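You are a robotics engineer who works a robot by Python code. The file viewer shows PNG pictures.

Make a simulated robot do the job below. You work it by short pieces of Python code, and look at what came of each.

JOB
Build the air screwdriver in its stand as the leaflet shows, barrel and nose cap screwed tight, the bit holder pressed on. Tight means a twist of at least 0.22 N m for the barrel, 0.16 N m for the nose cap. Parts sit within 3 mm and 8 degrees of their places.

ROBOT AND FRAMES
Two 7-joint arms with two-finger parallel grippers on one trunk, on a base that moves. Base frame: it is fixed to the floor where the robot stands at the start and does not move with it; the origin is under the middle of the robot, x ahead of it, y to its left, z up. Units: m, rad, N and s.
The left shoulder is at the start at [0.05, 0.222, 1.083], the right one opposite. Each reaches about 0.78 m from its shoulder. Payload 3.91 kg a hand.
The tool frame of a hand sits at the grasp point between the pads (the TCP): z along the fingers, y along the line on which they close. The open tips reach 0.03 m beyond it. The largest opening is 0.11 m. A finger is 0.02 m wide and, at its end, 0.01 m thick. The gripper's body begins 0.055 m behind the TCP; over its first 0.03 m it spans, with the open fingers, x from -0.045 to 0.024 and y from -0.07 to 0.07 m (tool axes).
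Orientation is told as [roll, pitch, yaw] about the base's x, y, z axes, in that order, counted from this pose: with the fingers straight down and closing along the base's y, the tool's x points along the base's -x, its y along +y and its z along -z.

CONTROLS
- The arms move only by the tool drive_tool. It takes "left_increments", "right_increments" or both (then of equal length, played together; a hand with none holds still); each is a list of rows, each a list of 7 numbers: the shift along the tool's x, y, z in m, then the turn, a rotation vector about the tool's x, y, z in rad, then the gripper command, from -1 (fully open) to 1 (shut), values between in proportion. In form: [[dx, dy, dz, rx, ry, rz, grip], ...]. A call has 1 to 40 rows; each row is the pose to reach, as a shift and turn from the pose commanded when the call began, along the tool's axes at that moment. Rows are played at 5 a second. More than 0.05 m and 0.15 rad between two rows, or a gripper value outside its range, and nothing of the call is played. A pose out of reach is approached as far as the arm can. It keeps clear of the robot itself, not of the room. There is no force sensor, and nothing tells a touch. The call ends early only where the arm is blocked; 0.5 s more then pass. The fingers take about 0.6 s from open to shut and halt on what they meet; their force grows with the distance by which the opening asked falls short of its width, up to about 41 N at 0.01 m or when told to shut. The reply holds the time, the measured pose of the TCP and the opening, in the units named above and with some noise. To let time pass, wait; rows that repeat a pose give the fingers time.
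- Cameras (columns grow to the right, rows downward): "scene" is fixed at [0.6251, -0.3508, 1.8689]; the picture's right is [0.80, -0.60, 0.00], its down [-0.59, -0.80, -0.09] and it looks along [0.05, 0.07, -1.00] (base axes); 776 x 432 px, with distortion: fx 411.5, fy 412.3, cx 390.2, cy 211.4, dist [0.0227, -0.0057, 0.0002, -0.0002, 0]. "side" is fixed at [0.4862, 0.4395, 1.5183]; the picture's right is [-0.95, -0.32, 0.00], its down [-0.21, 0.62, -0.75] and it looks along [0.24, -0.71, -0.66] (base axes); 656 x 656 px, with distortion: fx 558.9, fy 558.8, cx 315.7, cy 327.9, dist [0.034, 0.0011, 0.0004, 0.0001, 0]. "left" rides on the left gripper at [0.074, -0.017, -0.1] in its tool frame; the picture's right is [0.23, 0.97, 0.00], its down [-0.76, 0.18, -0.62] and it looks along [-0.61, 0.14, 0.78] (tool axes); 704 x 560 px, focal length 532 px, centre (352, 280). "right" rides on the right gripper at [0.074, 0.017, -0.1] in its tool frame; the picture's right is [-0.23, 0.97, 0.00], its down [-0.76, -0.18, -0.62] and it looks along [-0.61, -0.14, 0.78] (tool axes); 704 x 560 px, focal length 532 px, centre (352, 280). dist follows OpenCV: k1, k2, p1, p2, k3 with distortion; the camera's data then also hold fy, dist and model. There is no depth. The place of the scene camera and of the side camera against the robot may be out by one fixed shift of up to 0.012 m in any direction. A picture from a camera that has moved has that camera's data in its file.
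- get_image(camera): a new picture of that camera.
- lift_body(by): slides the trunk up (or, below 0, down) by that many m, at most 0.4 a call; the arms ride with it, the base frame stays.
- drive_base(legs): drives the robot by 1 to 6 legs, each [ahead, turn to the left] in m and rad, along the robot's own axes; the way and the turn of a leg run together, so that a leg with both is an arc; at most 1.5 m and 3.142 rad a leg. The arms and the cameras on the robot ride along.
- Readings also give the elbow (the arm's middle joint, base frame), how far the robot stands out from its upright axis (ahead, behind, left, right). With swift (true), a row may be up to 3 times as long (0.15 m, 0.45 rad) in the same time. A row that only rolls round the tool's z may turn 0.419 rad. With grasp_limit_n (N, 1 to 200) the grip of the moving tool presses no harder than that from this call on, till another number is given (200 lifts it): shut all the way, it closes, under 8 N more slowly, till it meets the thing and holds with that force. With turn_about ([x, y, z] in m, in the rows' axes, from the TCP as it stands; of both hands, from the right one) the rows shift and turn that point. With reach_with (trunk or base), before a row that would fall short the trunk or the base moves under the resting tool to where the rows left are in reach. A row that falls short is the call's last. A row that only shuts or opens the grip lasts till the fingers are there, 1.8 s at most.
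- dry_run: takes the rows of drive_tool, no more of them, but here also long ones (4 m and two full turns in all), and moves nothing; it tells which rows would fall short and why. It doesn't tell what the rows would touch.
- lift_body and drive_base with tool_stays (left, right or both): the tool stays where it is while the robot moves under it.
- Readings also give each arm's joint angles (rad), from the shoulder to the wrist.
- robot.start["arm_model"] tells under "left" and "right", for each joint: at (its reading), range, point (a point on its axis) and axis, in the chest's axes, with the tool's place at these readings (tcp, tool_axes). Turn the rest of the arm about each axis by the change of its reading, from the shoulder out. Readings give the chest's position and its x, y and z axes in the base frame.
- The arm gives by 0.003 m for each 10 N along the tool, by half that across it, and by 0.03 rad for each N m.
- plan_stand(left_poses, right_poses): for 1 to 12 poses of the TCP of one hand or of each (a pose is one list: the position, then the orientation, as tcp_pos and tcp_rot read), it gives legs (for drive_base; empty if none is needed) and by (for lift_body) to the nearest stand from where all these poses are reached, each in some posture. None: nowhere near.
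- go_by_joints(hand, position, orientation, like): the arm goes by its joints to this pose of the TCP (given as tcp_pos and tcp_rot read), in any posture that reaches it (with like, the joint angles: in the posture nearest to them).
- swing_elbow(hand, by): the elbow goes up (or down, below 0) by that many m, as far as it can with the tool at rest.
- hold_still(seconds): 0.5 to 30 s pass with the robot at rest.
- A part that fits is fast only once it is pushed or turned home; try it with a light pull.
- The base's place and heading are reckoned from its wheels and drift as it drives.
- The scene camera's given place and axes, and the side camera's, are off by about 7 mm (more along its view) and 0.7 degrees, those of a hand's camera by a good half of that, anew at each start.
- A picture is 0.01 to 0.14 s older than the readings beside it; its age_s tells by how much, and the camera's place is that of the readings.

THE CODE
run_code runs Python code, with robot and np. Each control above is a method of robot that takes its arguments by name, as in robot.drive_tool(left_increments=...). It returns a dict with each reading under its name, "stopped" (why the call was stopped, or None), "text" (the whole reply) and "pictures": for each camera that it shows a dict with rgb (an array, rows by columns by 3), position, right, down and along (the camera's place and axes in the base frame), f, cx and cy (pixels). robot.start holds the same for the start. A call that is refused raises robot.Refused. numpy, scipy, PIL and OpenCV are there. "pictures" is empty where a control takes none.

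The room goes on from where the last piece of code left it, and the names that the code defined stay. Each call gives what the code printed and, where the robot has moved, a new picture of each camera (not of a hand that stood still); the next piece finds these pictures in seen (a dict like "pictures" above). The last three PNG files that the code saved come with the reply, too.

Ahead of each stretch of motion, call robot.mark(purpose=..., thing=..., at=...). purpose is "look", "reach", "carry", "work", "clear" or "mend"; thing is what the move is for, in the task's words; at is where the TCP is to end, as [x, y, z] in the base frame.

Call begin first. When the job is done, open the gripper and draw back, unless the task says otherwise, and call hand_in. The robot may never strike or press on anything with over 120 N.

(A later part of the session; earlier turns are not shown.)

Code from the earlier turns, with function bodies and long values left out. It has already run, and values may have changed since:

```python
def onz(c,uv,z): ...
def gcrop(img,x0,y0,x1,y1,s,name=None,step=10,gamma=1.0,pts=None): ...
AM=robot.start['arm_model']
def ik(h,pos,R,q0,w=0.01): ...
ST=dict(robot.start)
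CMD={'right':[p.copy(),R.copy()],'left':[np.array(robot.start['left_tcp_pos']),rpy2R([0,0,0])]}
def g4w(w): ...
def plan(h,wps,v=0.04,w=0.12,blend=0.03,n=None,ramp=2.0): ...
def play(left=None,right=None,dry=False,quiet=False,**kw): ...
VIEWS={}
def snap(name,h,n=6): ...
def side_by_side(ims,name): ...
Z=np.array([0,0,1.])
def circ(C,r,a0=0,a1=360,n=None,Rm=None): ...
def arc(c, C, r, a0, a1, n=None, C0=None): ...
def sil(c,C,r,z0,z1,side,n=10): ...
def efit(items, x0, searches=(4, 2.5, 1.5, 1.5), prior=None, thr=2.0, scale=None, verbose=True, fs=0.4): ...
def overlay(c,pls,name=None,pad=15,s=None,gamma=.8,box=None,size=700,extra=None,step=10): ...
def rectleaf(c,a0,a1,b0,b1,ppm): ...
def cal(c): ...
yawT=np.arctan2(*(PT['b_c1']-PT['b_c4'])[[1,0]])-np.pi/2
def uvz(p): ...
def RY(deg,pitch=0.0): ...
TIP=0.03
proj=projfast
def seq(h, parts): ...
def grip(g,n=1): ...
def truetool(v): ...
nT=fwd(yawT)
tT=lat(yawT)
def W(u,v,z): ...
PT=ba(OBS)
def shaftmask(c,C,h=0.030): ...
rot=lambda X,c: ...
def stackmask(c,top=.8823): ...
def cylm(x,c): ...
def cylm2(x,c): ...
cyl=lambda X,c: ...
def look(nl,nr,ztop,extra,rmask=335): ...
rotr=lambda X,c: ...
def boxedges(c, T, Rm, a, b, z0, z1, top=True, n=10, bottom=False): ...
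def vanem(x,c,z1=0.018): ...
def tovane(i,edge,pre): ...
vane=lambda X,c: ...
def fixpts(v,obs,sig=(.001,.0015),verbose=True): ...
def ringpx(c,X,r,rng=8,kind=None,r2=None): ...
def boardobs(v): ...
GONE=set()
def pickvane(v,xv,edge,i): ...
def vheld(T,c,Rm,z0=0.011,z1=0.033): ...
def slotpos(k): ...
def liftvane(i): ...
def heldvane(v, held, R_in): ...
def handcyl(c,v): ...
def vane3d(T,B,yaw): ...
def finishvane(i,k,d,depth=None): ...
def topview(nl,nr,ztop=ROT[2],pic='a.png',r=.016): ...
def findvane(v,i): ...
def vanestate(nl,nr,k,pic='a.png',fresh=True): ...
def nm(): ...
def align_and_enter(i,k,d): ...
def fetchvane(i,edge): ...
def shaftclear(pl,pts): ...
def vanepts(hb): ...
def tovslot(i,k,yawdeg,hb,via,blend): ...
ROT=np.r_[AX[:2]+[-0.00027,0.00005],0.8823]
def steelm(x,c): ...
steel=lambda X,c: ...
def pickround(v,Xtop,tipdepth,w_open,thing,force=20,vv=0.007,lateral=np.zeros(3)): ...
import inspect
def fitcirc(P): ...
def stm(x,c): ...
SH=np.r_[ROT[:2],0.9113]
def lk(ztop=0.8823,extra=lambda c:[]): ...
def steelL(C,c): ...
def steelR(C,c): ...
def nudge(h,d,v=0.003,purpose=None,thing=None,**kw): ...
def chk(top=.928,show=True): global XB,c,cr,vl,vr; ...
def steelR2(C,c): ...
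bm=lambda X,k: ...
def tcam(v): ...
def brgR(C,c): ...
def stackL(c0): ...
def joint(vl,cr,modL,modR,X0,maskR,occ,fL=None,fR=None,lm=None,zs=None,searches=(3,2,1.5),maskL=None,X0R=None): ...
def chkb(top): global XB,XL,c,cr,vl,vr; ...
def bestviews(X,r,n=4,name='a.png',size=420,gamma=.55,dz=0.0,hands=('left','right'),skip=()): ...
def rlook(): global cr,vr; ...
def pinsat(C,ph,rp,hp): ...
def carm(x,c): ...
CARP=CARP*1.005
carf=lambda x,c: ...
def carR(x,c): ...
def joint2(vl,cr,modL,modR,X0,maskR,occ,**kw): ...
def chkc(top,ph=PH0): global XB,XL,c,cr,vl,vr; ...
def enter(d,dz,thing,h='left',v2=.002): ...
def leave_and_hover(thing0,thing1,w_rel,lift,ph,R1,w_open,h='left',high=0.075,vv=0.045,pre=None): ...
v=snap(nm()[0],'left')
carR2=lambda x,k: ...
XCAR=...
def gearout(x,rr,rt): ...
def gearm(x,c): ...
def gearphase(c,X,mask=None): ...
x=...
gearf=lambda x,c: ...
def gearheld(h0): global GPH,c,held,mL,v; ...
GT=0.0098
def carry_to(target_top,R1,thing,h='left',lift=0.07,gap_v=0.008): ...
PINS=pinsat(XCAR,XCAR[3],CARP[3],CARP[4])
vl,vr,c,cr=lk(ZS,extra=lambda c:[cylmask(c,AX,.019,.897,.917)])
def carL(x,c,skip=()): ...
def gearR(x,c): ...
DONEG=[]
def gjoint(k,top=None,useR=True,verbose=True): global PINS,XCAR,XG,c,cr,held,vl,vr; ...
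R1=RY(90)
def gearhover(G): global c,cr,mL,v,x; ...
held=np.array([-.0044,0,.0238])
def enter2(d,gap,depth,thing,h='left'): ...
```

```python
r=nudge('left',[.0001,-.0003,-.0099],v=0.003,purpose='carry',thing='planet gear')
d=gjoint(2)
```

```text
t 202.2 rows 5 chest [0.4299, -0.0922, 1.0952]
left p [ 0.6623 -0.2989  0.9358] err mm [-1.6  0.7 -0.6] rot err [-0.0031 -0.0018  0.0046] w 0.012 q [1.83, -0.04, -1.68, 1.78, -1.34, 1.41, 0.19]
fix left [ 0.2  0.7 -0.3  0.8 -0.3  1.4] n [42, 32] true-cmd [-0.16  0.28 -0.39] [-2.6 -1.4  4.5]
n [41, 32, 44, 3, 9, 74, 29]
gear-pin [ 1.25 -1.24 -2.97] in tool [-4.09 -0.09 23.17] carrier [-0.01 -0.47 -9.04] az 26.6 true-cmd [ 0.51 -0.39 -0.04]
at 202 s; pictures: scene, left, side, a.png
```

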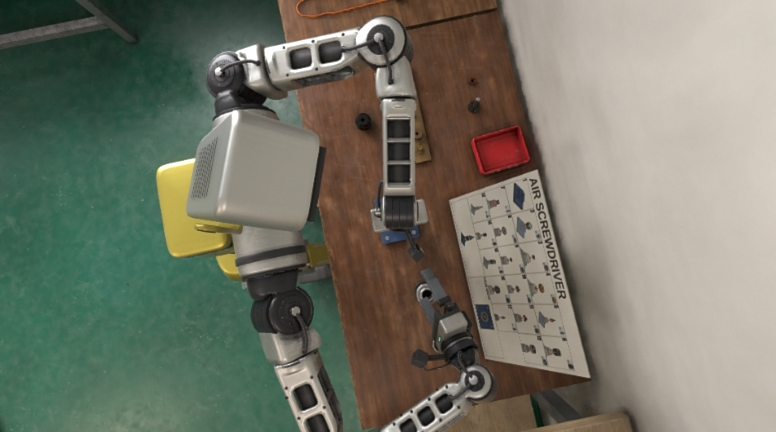

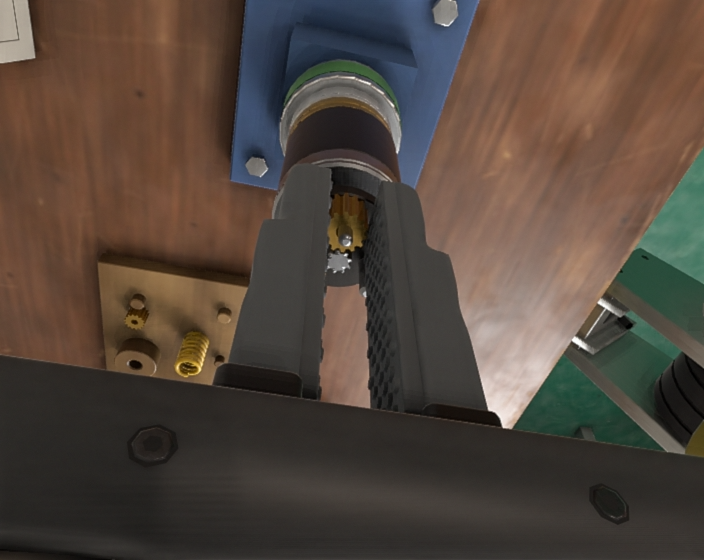

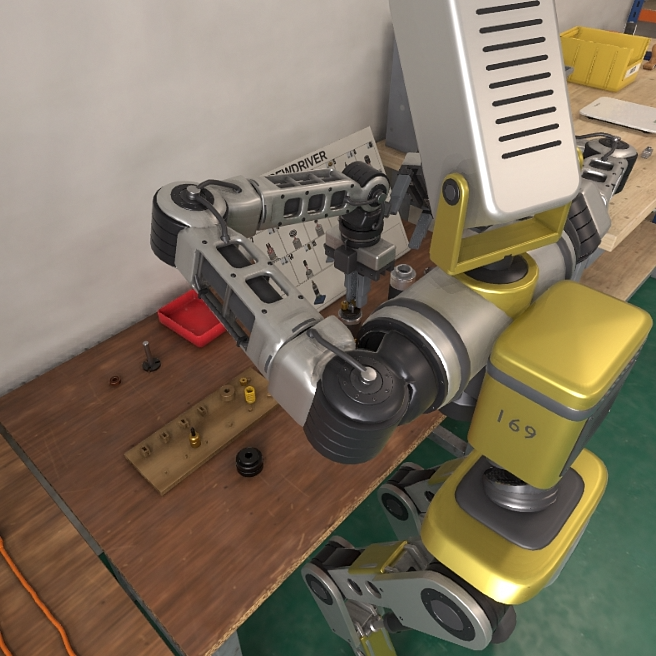

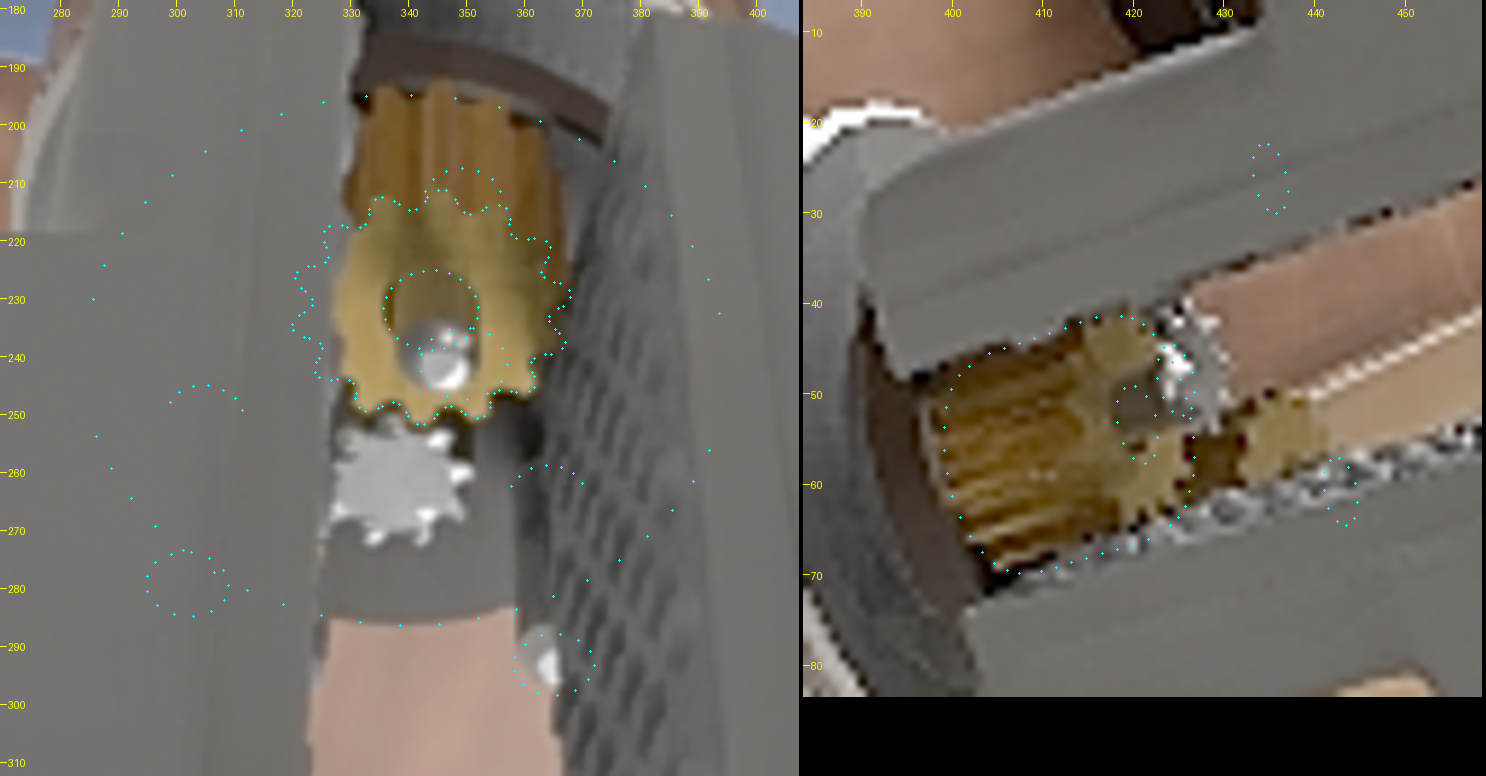

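```python
DONEG.append(2)
R1=RY(108); G=np.array(PT['gear3']); ph=G+Z*(0.011+TIP)-R1@np.array([.004,0,0])
r=leave_and_hover('planet gear','planet gear',0.020,0.035,ph,R1,0.022)
cr=rlook()
def carfitR():
    global XCAR,PINS
    def m(x,k):
        P=pinsat(x,x[3],CARP[3],CARP[4]); C=np.array(x[:3])
        o=[arc(k,C-Z*.0041,.017,-88,88),arc(k,C,.0165,95,135)]+[circ(p,.002,n=12) for p in P]
        for i,p in enumerate(P):
            o+=[sil(k,p,.002,C[2]+(.0105 if i in DONEG else .003),p[2]-.001,s,6) for s in(1,-1)]
        return o
    XCAR=efit([(cr,m)],np.r_[ROT[:2],0.9023,yawT+np.radians(29.5)],searches=(2,1.5),thr=1,prior=lambda x:[(x[:2]-ROT[:2])@tT[:2]/0.0002*0.4,(x[2]-.9023)/.0002*.4],scale=[1e-3]*3+[.05]); print((XCAR[:3]-SH)*1000,np.degrees(XCAR[3]-yawT))
    PINS=pinsat(XCAR,XCAR[3],CARP[3],CARP[4])
carfitR(); gearhover(G)
```

```text
t 205.8 rows 12 chest [0.429, -0.0912, 1.0928]
left p [ 0.8327 -0.1688  0.8205] err mm [-1.2 -0.5 -0.3] rot err [-0.0017  0.0022  0.0025] w 0.0221 q [1.64, 0.54, -1.93, 1.88, -1.61, 1.24, 0.07]
n [101] of [103] med 0.3 x [0.6701, -0.2855, 0.9022, 0.1127] sd mm [0.11, 0.2, 0.14, 5.6]
[ 0.02386542 -0.22434261 -9.05156697] 31.46245612826668
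n [136] of [136] med 0.11 x [0.8338, -0.1744, 0.7808, -0.057] sd mm [0.02, 0.18, 0.35, 3.43]
moved [ 0.4 -2.1  0.9] tool [ 4.04121541 -0.86014771 39.88363057] cam-cmd [-0.41557173 -1.84056509 -0.2017861 ]
at 206 s; pictures: scene, left, side, a.png
```

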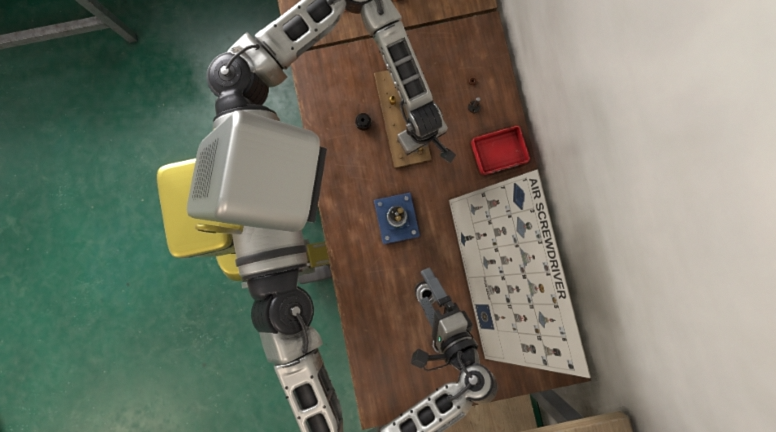

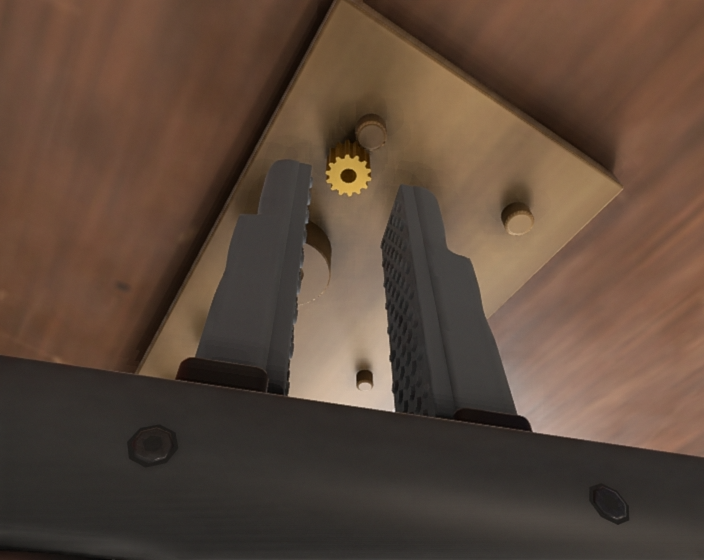

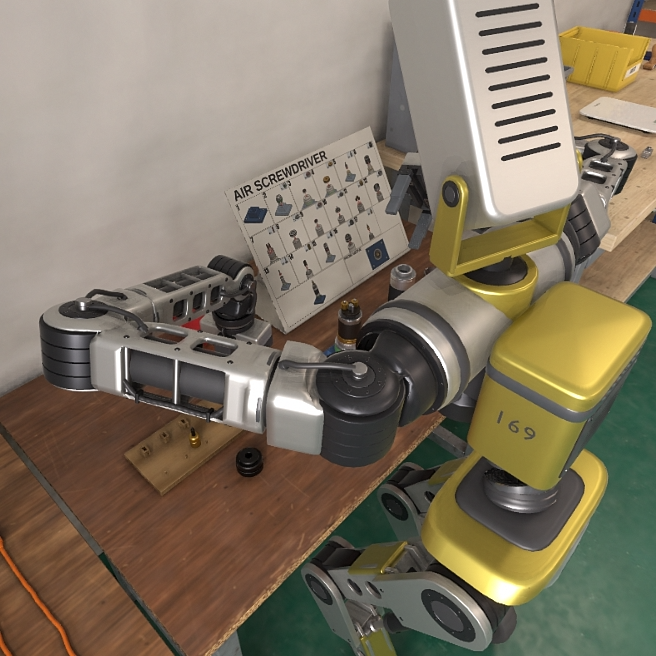

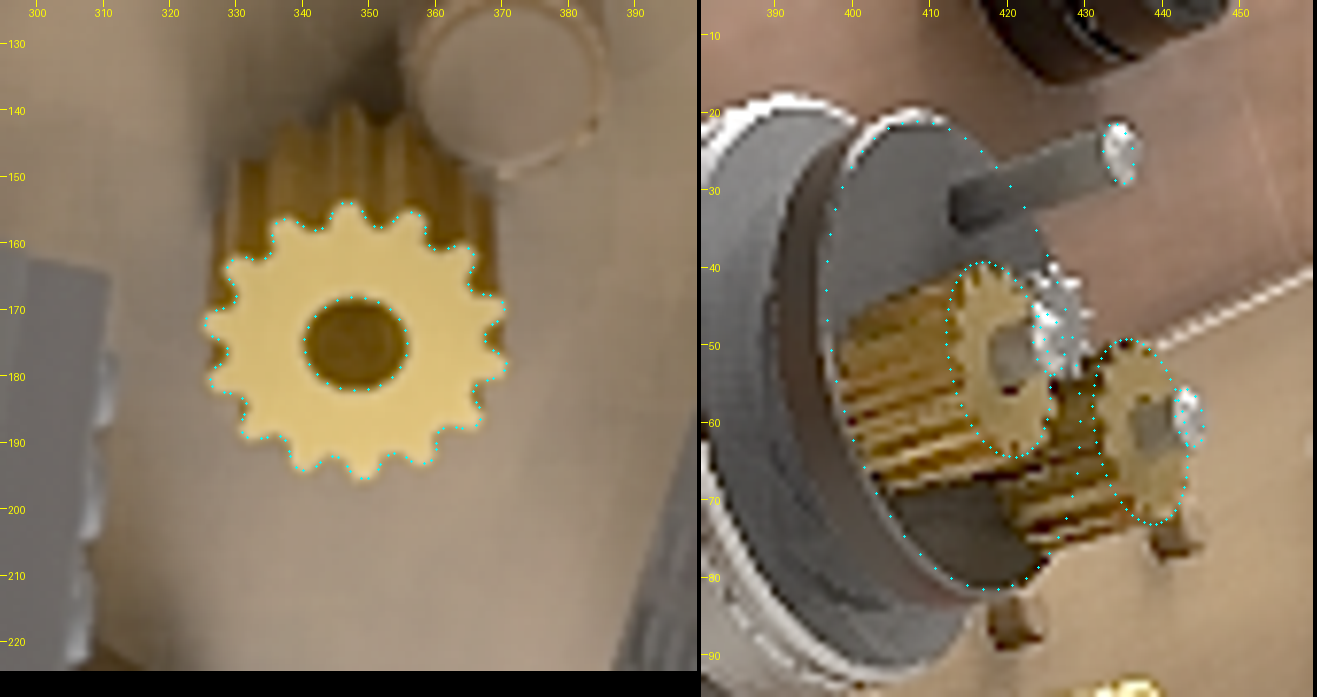

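```python
pt_,Rt_=truetool(v); print('peg',Rt_.T@(onz(c,np.array([371,135.5]),.7755)-x[:3])*1000,'spring px',proj(c,PT['spring']))
r=pickround(v,x[:3],0.0048,0.020,'planet gear',force=10,lateral=-R1@np.array([.005,0,0]))
GONE.add('gear3')
gearheld(np.array([.005,0,.025]))
assert 0.0105<v['w']<0.0135 and abs(held[1])<.0006 and abs(held[2]-.025)<.002
shutil.copy('a.png','b.png')
r=carry_to(PINS[1]+Z*(.0040+GT),RY(151),'planet gear')
d=gjoint(1)
```

```text
peg [10.75895717  4.06269158  5.2972431 ] spring px [427.05526717 309.3475197 ]
shift [  0.9   0.8 -14.7]
t 207.8 rows 6 chest [0.429, -0.0912, 1.0928]
left p [ 0.834  -0.1669  0.8068] err mm [-0.4  2.5  0.8] rot err [-0.0037  0.0025  0.0025] w 0.0118 q [1.61, 0.54, -1.95, 1.87, -1.64, 1.22, 0.08]
n [93] of [136] med 0.08 x [0.8331, -0.172, 0.7806, -0.0502] sd mm [0.03, 0.24, 0.43, 4.2]
held [ 5.80924278 -0.13469286 25.6694155 ] at prior z [ 6.16464971 -0.19927509 25.00182669]
Traceback (most recent call last):
  File "code134", line 7, in <module>
    shutil.copy('a.png','b.png')
    ^^^^^^
NameError: name 'shutil' is not defined. Did you forget to import 'shutil'?
at 208 s; pictures: scene, left, side, a.png
```

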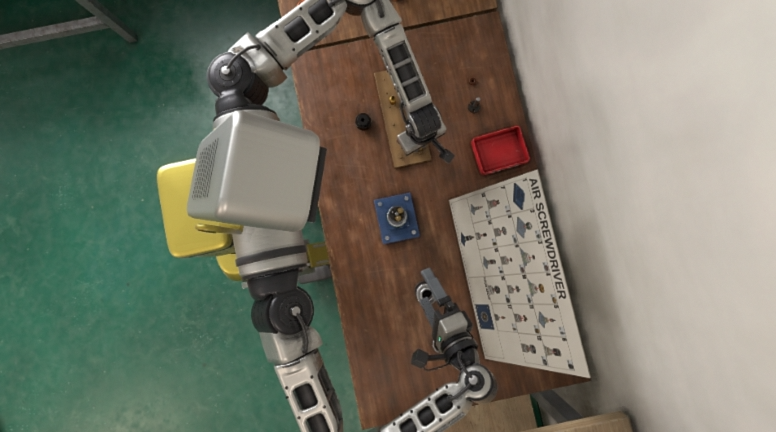

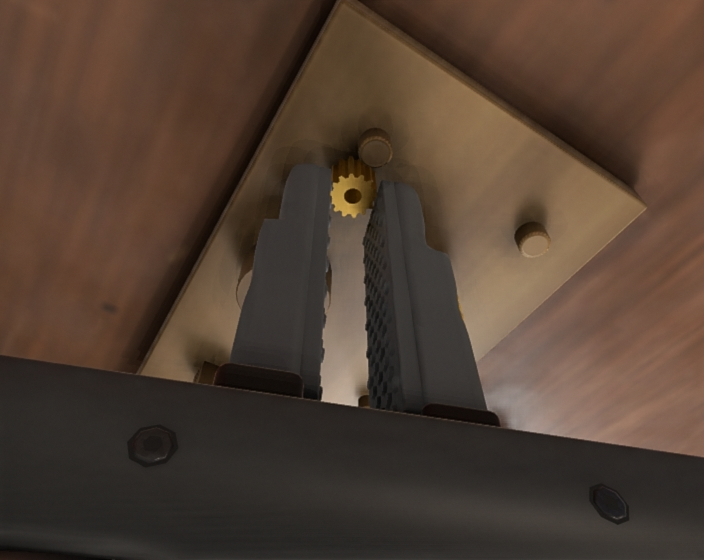

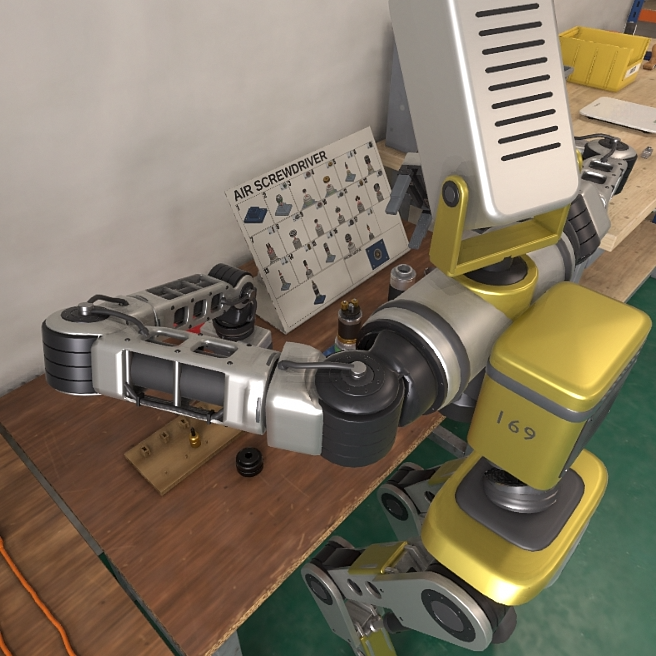

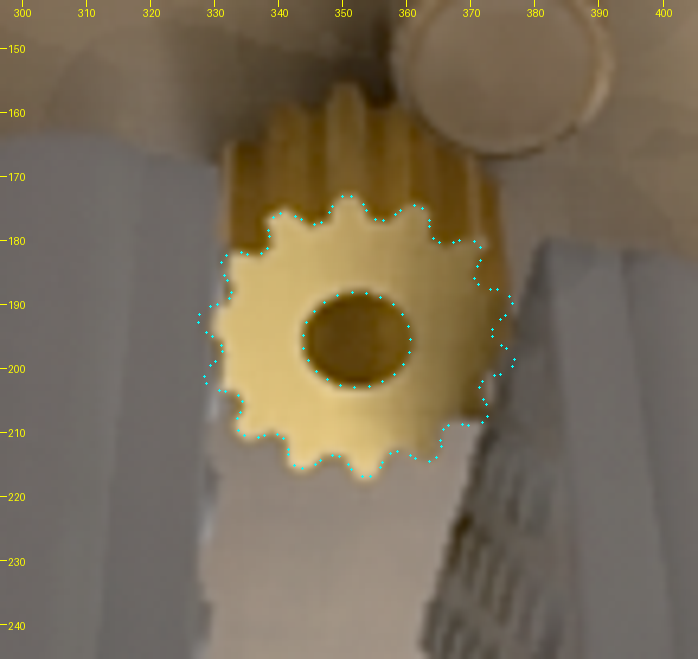

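```python
r=carry_to(PINS[1]+Z*(.0040+GT),RY(151),'planet gear')
d=gjoint(1)
```

```text
t 211.3 rows 15 chest [0.4303, -0.0913, 1.0978]
left p [ 0.6578 -0.2705  0.9547] err mm [-2.4  1.8 -0.9] rot err [ 0.0009 -0.003  -0.006 ] w 0.0118 q [1.94, 0.03, -1.7, 1.89, -1.25, 1.35, 1.29]
fix left [ 0.2 -0.   1.   0.2 -0.1  0.8] n [32, 20] true-cmd [-1.38  0.75 -1.4 ] [-0.9 -3.9 -4.7]
n [32, 21, 52, 29, 55, 93, 13]
gear-pin [-0.94  1.05 12.51] in tool [ 5.69 -0.06 25.97] carrier [-0.08 -0.32 -9.01] az 31.2 true-cmd [-0.91  1.02 -0.98]
at 211 s; pictures: scene, left, side, a.png
```

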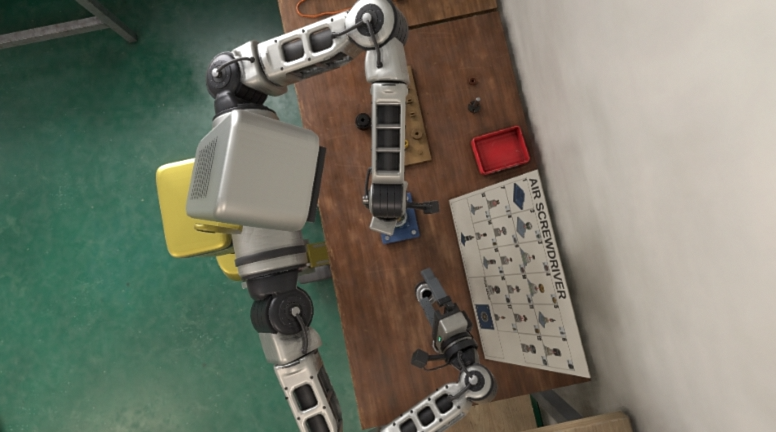

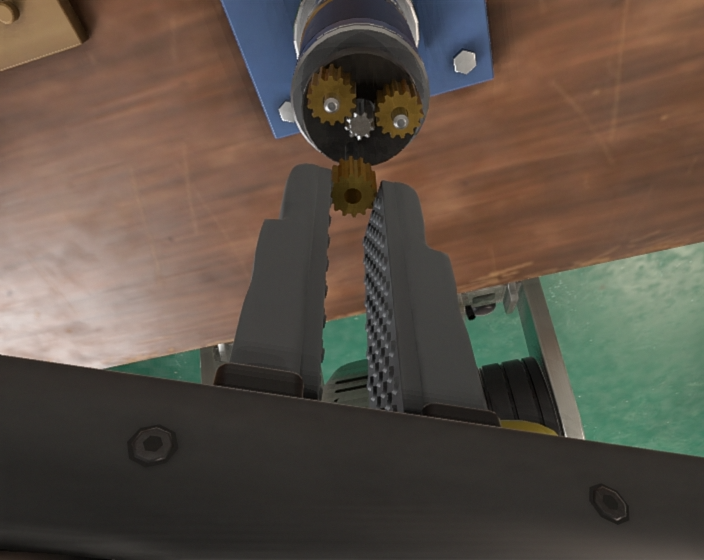

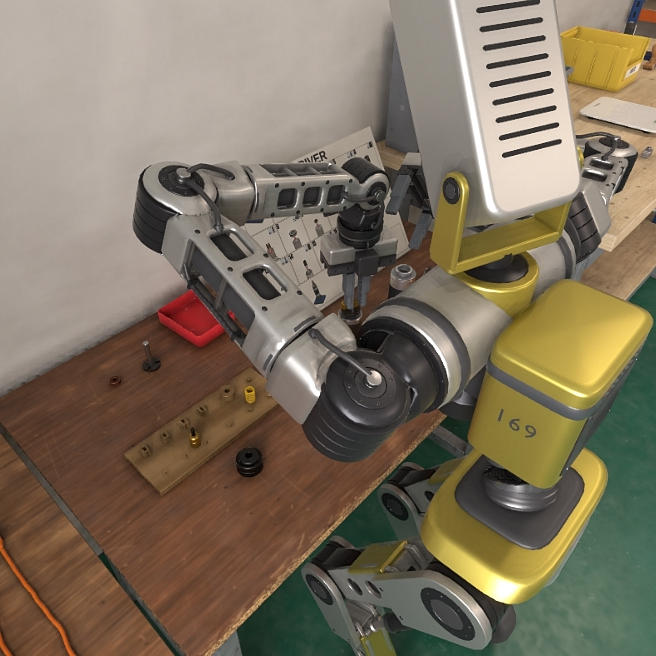

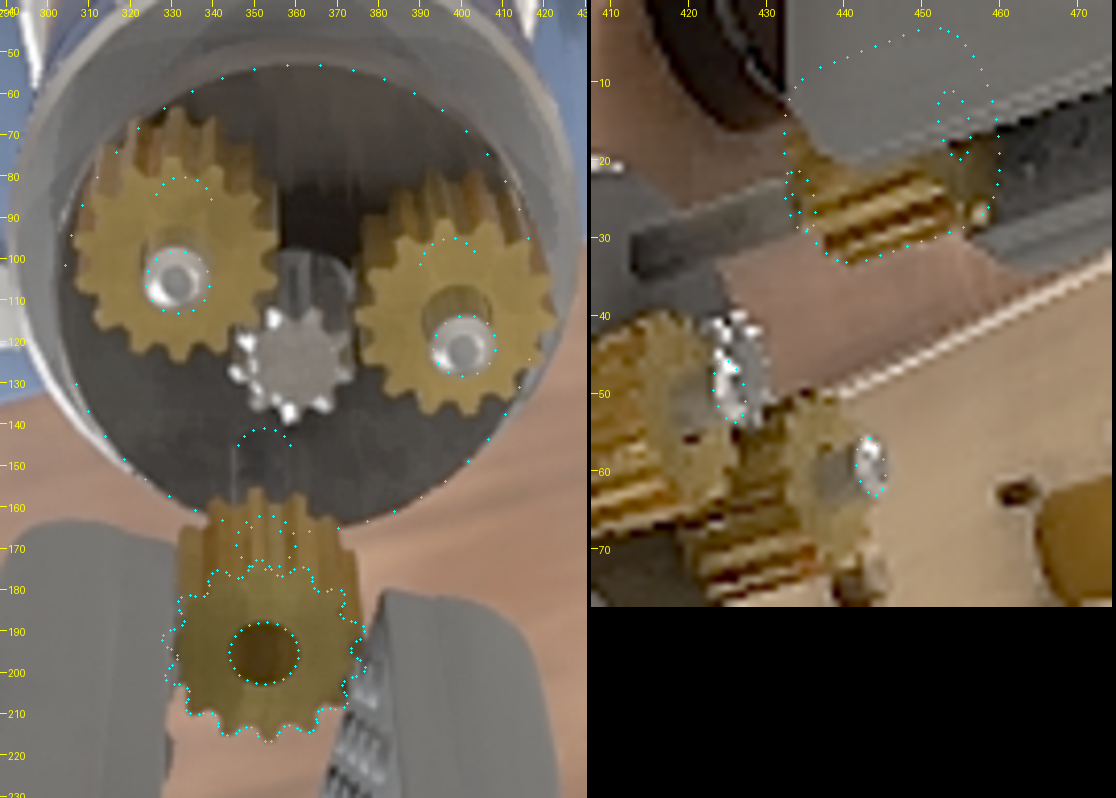

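```python
held=np.array([.0057,-.00005,.0259])
r=enter2([.00075,-.00085],.0028,.0035,'planet gear')
d=gjoint(1)
```

```text
t 212.7 rows 6 chest [0.4303, -0.0913, 1.0978]
left p [ 0.6606 -0.2727  0.95  ] err mm [-0.3  0.4  0.7] rot err [ 0.0027 -0.0054  0.005 ] w 0.0118 q [1.93, 0.03, -1.71, 1.89, -1.26, 1.34, 1.3]
fix left [-0.7  0.1 -0.7  0.   0.2  0.2] n [33, 22] true-cmd [-1.    0.23 -0.22] [ 0.2 -4.1  4.8]
n [33, 19, 61, 17, 47, 93, 13]
gear-pin [0.22 0.05 7.1 ] in tool [ 5.64e+00 -2.00e-02  2.61e+01] carrier [-0.01 -0.43 -9.  ] az 31.6 true-cmd [-0.47  0.65  0.07]
at 213 s; pictures: scene, left, side, a.png
```

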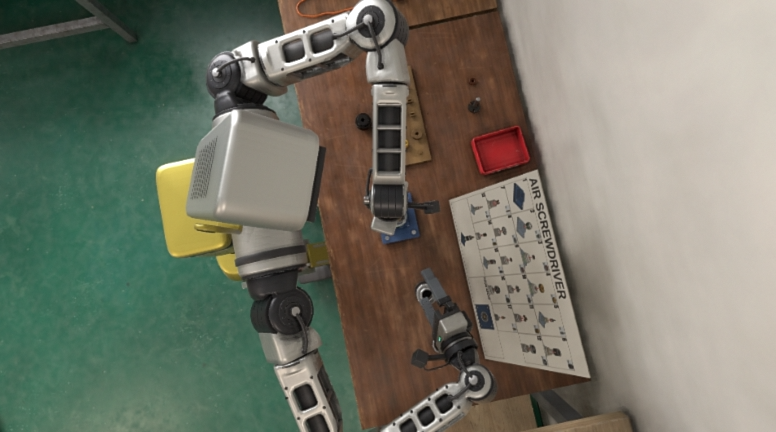

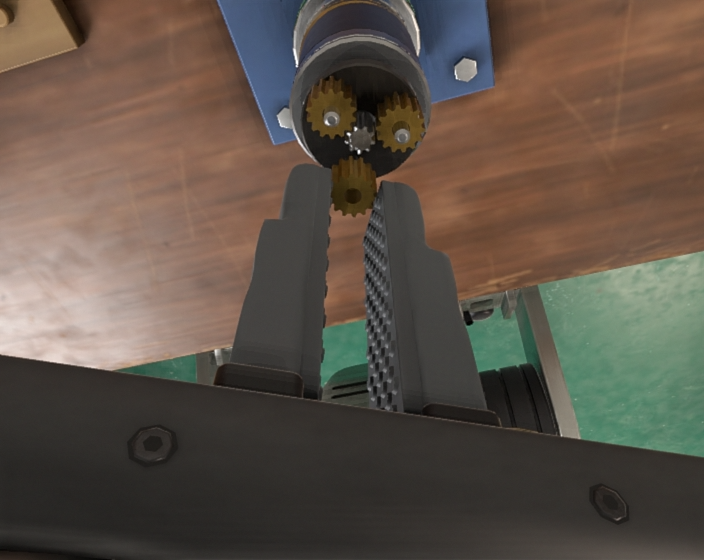

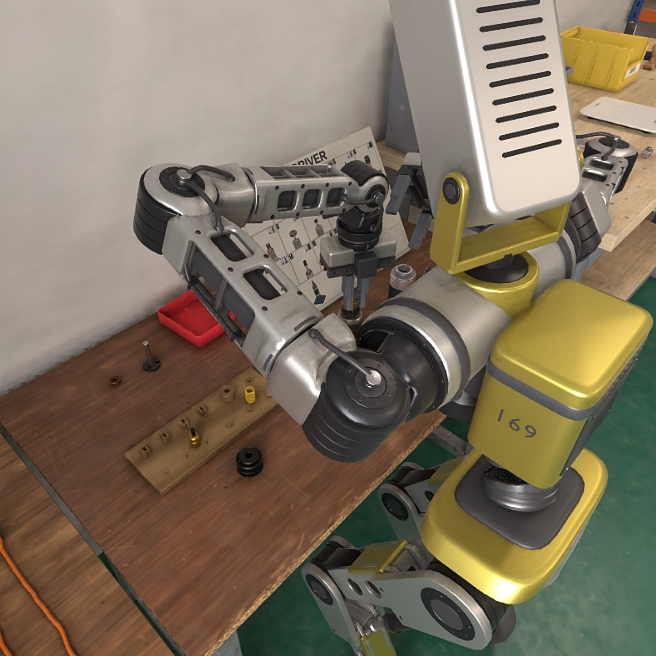

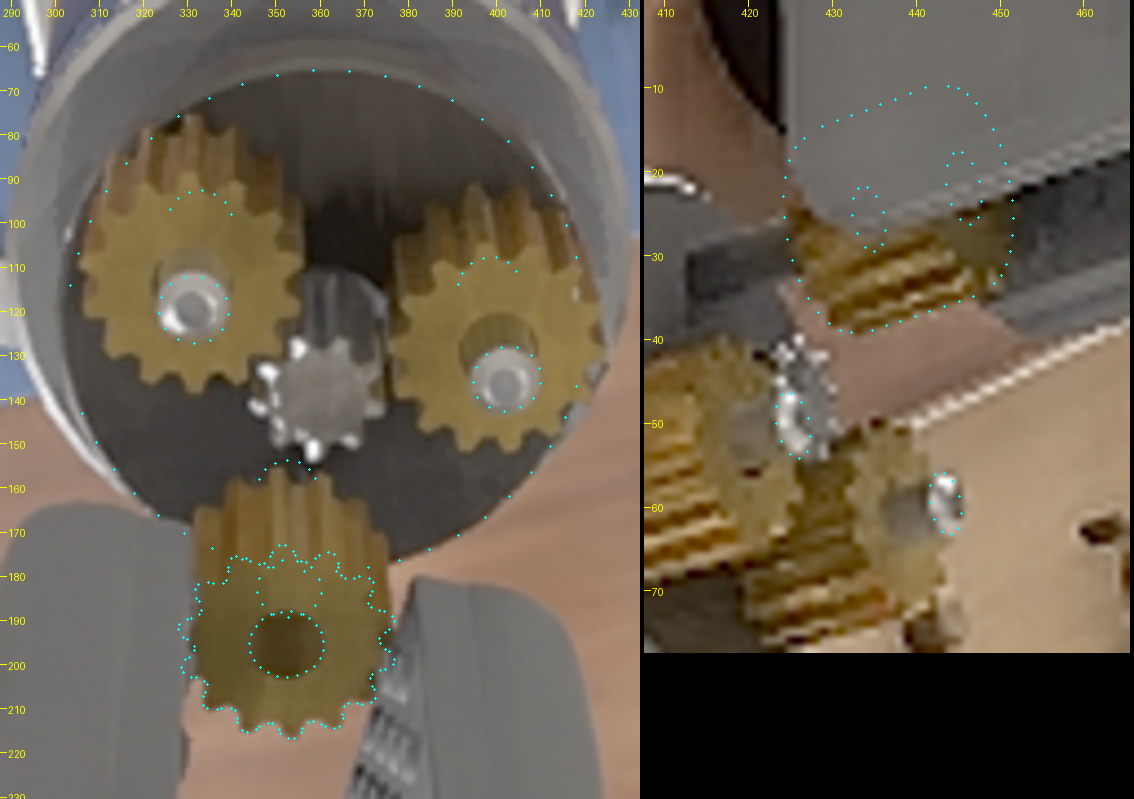

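```python
r=nudge('left',[0,0,-.0109],v=0.003,purpose='carry',thing='planet gear')
d=gjoint(1)
LR=bestviews(np.array(PT['ring'])-Z*.005,.035,name='b.png',n=4)
LB=bestviews(np.array(PT['barrel'])-Z*.05,.07,name='c.png',n=4)
```

```text
t 213.9 rows 5 chest [0.4303, -0.0913, 1.0978]
left p [ 0.6575 -0.272   0.9376] err mm [-3.4  1.1 -0.8] rot err [ 0.0016 -0.0038  0.005 ] w 0.0118 q [1.92, 0.02, -1.73, 1.9, -1.29, 1.32, 1.31]
fix left [ 0.   0.3  0.2  0.3 -0.1  0.6] n [33, 18] true-cmd [-2.08  0.37 -0.11] [ 0.9 -3.4  2.6]
n [33, 18, 63, 12, 35, 86, 12]
gear-pin [-0.93  0.22 -4.29] in tool [ 5.36 -0.03 26.59] carrier [-0.15 -0.04 -9.15] az 31.7 true-cmd [-1.58  0.99 -0.08]
[]
Traceback (most recent call last):
  File "code137", line 4, in <module>
    LR=bestviews(np.array(PT['ring'])-Z*.005,.035,name='b.png',n=4)
  File "code111", line 13, in bestviews
    side_by_side([gcrop(cc['rgb'],u[0]-rp,u[1]-rp,u[0]+rp,u[1]+rp,size/2/rp,gamma=gamma) for d,k,cc,u,rp in L[:n]],name); return L
    ~~~~~~~~~~~~^^^^^^^^^^^^^^^^^^^^^^^^^^^^^^^^^^^^^^^^^^^^^^^^^^^^^^^^^^^^^^^^^^^^^^^^^^^^^^^^^^^^^^^^^^^^^^^^^^^^^^^^
  File "code14", line 3, in side_by_side
    H=max(i.height for i in ims); im=Image.new('RGB',(sum(i.width for i in ims)+4*len(ims),H)); x=0
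ValueError: max() iterable argument is empty
at 214 s; pictures: scene, left, side, a.png
```

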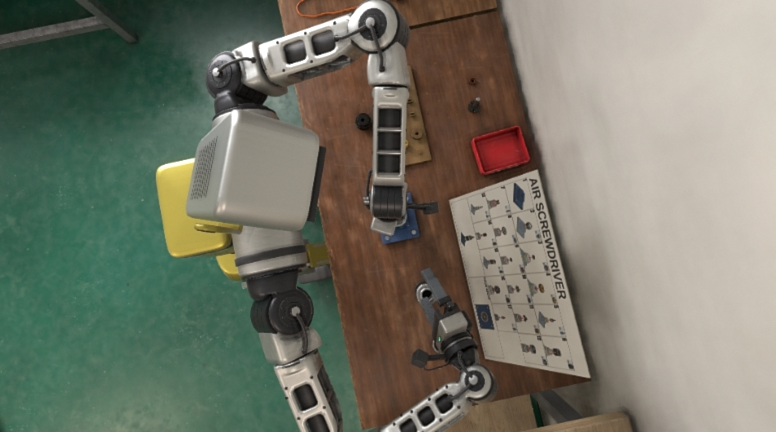

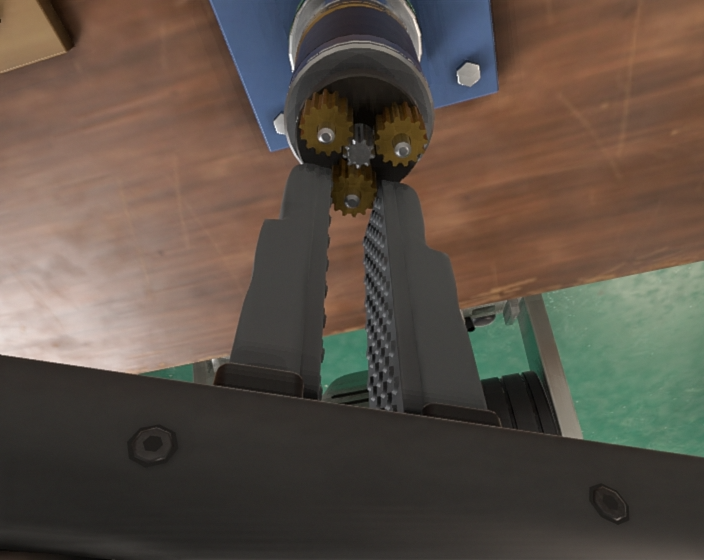

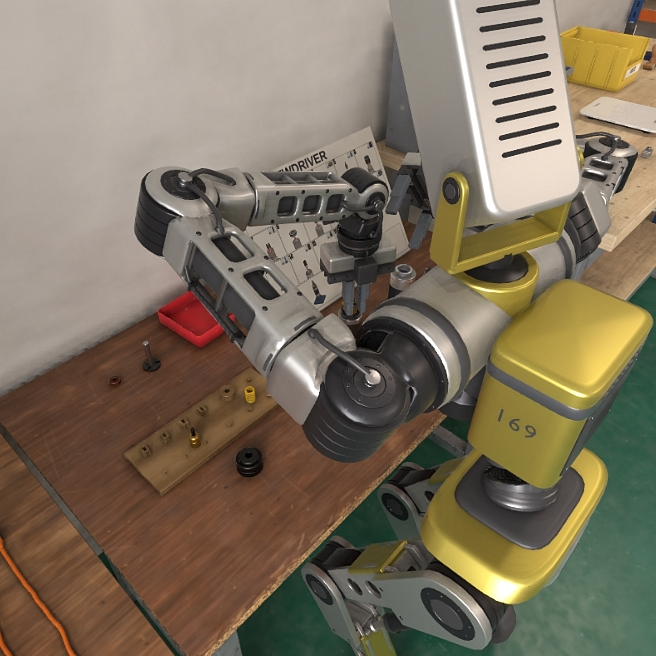

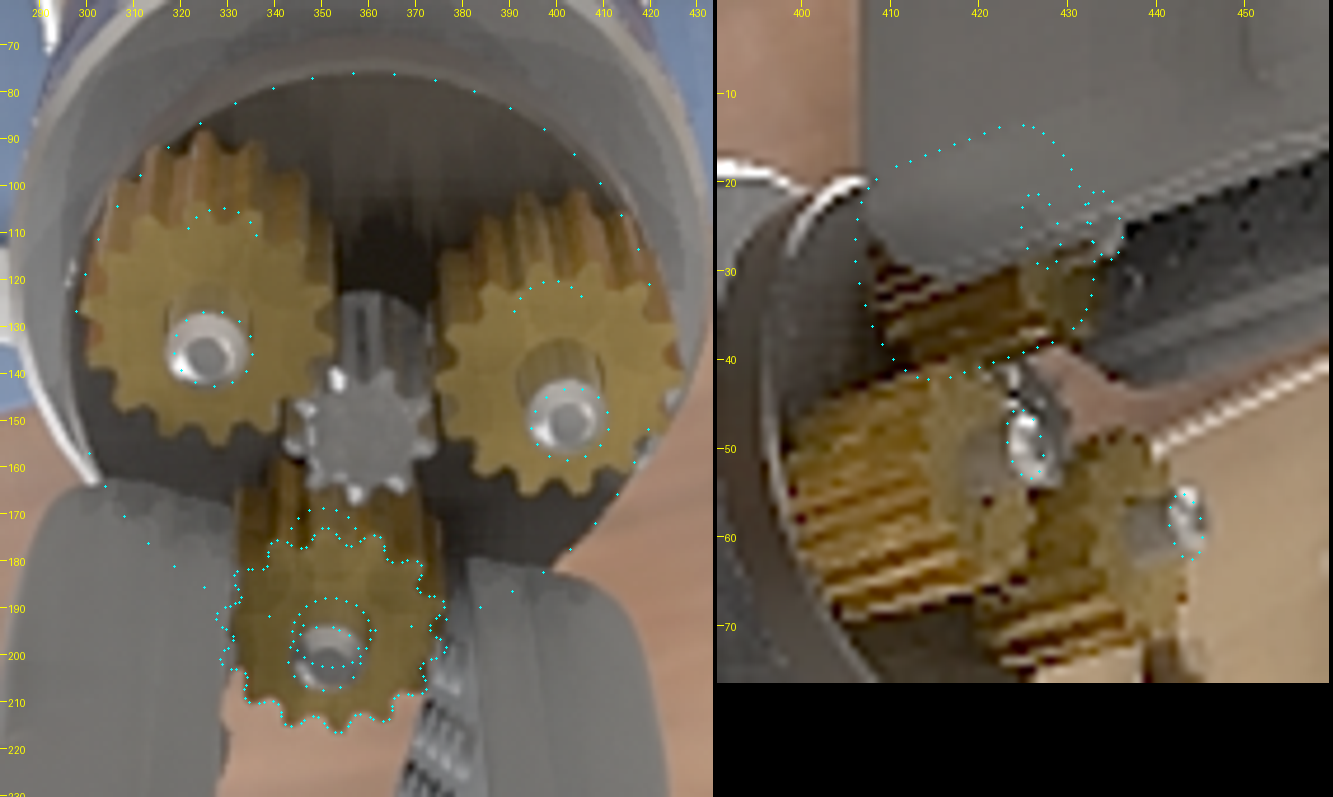

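```python
cr=rlook(); S0=np.array(PT['spindletop']); U=proj(cr,np.r_[S0[:2],0.766]); print(U,proj(cr,S0))
im1=gcrop(cr['rgb'],U[0]-16,U[1]-20,U[0]+52,U[1]+20,14,gamma=.6,step=5)
im1.save('a.png')
print([ (k,w['hand']) for k,w in VIEWS.items() if w['hand'] in('scene','side')], [k for k in VIEWS][:30])
ims=[]
for k,w in VIEWS.items():
    if w['hand'] in('scene','side') and len(ims)<4:
        cc=cal(w); u=proj(cc,np.array(PT['ring'])); ims.append(gcrop(cc['rgb'],u[0]-25,u[1]-25,u[0]+25,u[1]+25,8,gamma=.7,pts=proj(cc,circ(PT['ring'],.021))))
side_by_side(ims,'b.png')
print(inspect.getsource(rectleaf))
```

```text
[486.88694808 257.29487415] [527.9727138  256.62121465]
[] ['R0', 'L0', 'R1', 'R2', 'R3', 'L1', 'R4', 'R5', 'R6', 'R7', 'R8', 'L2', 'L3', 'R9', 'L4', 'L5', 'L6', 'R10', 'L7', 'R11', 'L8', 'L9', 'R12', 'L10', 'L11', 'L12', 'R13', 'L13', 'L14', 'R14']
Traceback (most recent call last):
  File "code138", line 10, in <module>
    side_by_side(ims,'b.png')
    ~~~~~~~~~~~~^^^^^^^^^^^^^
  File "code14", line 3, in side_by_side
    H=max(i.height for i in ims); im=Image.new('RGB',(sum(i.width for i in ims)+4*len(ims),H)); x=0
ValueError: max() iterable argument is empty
at 214 s; pictures: a.png
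```

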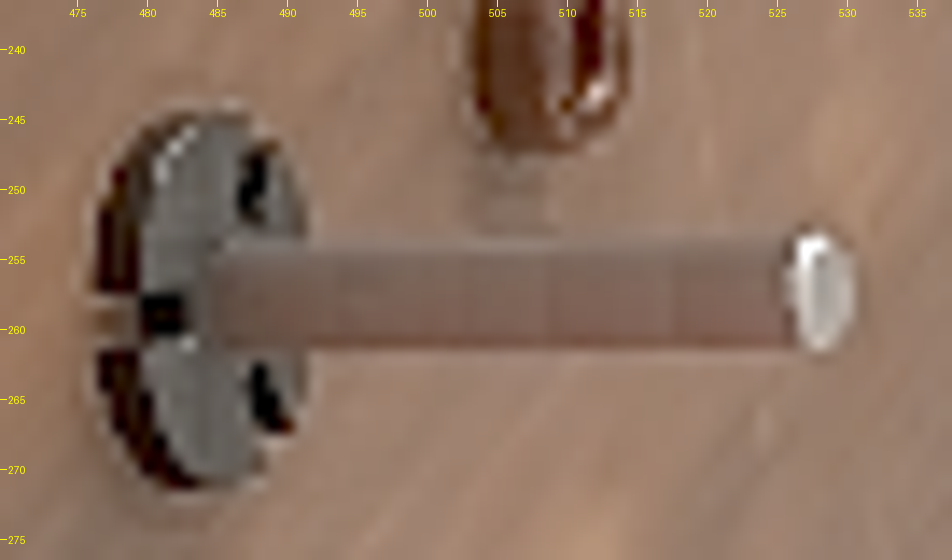

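```python
Cs=onz(cr,np.array([485.5,257.8]),.7657); print(uvz(Cs),uvz(onz(cr,np.array([528.2,257.3]),.8188)))
for u in [(479.7,259.3),(489.6,267.6),(488.5,246.5)]:
    d=onz(cr,np.array(u),.7657)-Cs; print(round(np.degrees(np.arctan2(d@tT,d@nT))),np.linalg.norm(d).round(4))
ims=[]
for k in ('scene','side'):
    w=dict(robot.start['pictures'][k]); w['hand']=k; w['epoch']=0
    try:
        cc=cal(w); u=proj(cc,np.array(PT['ring'])); print(k,u); ims.append(gcrop(cc['rgb'],u[0]-25,u[1]-25,u[0]+25,u[1]+25,10,gamma=.7,pts=proj(cc,circ(PT['ring'],.021))))
    except Exception as e: print(k,e)
side_by_side(ims,'b.png')
RG=np.array(PT['ring']); h='right'; p0,R0=CMD[h]
for yw in (-30,0,20):
    R1=RY(yw); ph=RG+Z*(.02+TIP)
    pl=plan(h,[(ph+Z*.10,R1),(ph,R1,g4w(.065))],v=[.04,.02],blend=.04)
    q,e=ik(h,ph,R1,np.array(ST['right_joint angles'])); print(yw,q.round(2),end=' '); play(right=pl,dry=True)
print(AM['right']['range'])
```

```text
[0.9985 0.2775 0.7657] [1.0005 0.2808 0.8188]
-112 0.0152
13 0.0165
122 0.0163
scene [440.27118208 344.13159881]
side [432.68564821 272.30590635]
-30 [-0.4   2.55  1.57  0.44 -2.08  1.15 -2.64] 17 rows; every row is in reach
0 [ 2.79  0.37 -2.19  0.21 -1.58  1.09 -2.98] 16 rows; every row is in reach
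20 [-0.36  2.55  1.38  0.5  -1.89  1.11 -2.98] 16 rows; right hand would fall short: row 11, 12, 13, 14, 15, 16 (row 11: joint 7 at its end (1 is at the shoulder); short by 0.011 m and 0.017 rad; another posture of the arm reaches the last pose; with reach_with the robot looks for a place from which the rows are in reach)
[[-1.15192, 2.96706], [-0.40143, 2.56563], [-2.56563, 2.56563], [0.03491, 2.51327], [-2.86234, 2.86234], [-2.00713, 2.00713], [-3.00197, 3.00197]]
at 214 s; pictures: scene, side, b.png
```

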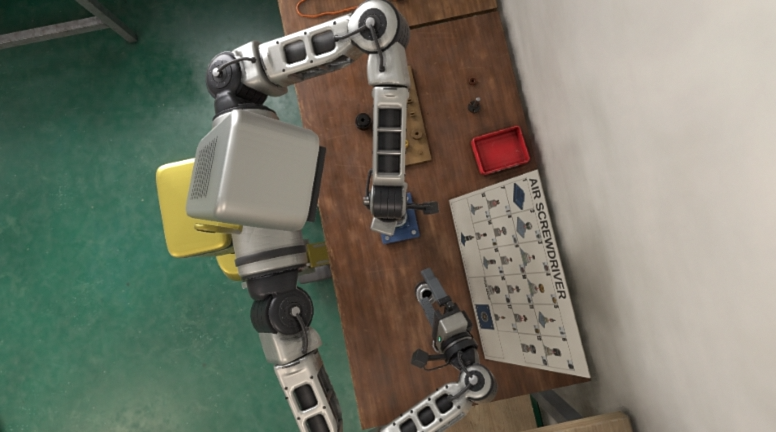

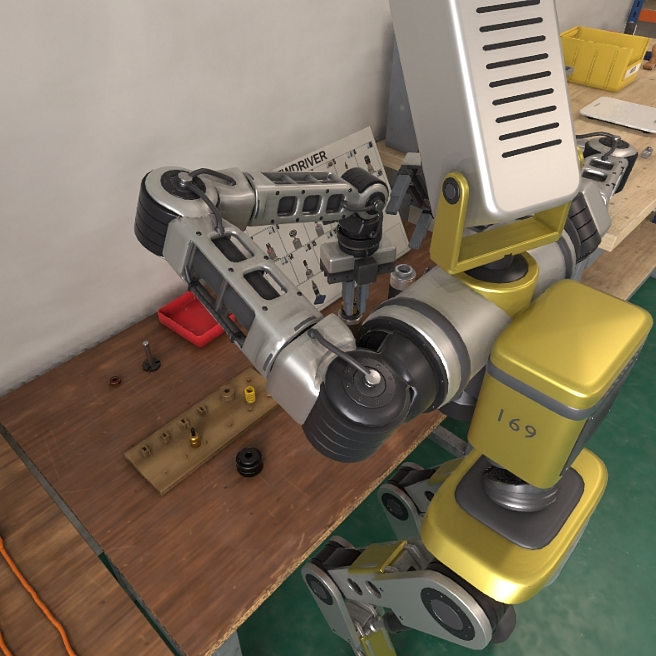

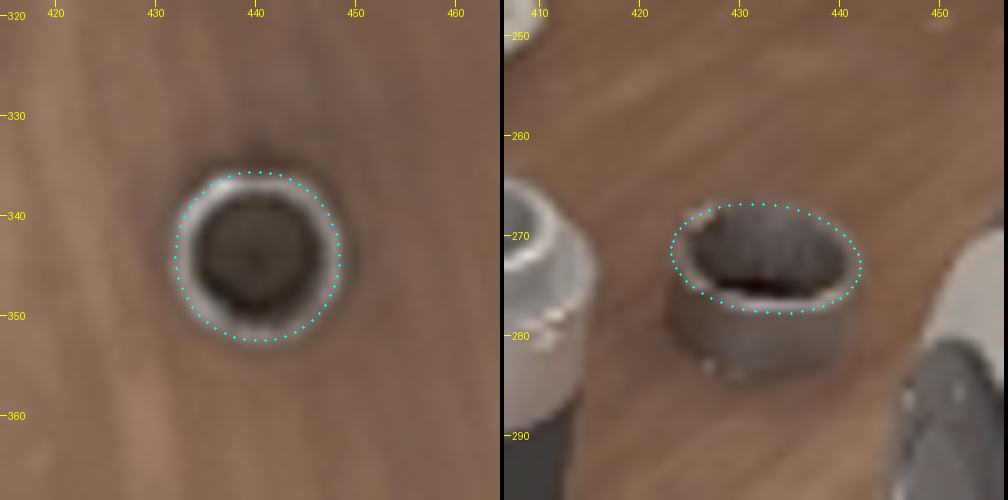

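```python
DONEG.append(1)
h='left'; p0=CMD[h][0].copy(); R1=RY(0); S0=W(0.9995,0.2795,0.8188); ph=np.r_[S0[:2],0.812+TIP]; g=g4w(0.032)
pl=seq(h,[grip(g4w(0.020),2),dict(wps=[(p0+Z*0.035,),(ph+Z*0.075+(p0-ph)*np.array([.06,.06,0]),RY(6),g),(ph+Z*0.03,R1,g),(ph,R1,g)],v=[0.02,0.045,0.03,0.014],w=0.14,blend=0.02)])
print(len(pl)); play(left=pl,dry=True)
robot.mark(purpose='clear',thing='planet gear',at=(p0+Z*0.035).tolist())
play(left=pl[:2],quiet=True)
robot.mark(purpose='reach',thing='spindle',at=ph.tolist())
r=play(left=pl[2:])
vS=snap(nm()[0],'left'); cr=rlook(); carfitR()
overlay(cr,[circ(P,.002,n=12) for P in PINS]+[circ(XCAR[:3],.0163)]+[circ(PINS[i]-Z*.0041,.0065) for i in DONEG],'a.png',gamma=.6)
c=cal(vS); U=proj(c,np.r_[S0[:2],.766]); gcrop(c['rgb'],U[0]-70,U[1]-60,U[0]+70,U[1]+140,5,'b.png',gamma=.55)
```

```text
28
28 rows; every row is in reach
t 220.4 rows 26 chest [0.4303, -0.0904, 1.0988]
left p [ 1.0225 -0.1693  0.8398] err mm [-1.5 -0.1 -2.2] rot err [-0.0013 -0.0005  0.0014] w 0.0318 q [1.5, 0.43, -1.7, 1.05, -1.55, 1.4, -2.52]
n [102] of [103] med 0.23 x [0.6698, -0.2852, 0.9023, 0.1585] sd mm [0.09, 0.15, 0.11, 4.98]
[-0.21150395  0.03833242 -8.96331876] 34.08843210060065
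at 220 s; pictures: scene, left, side, a.png, b.png
```

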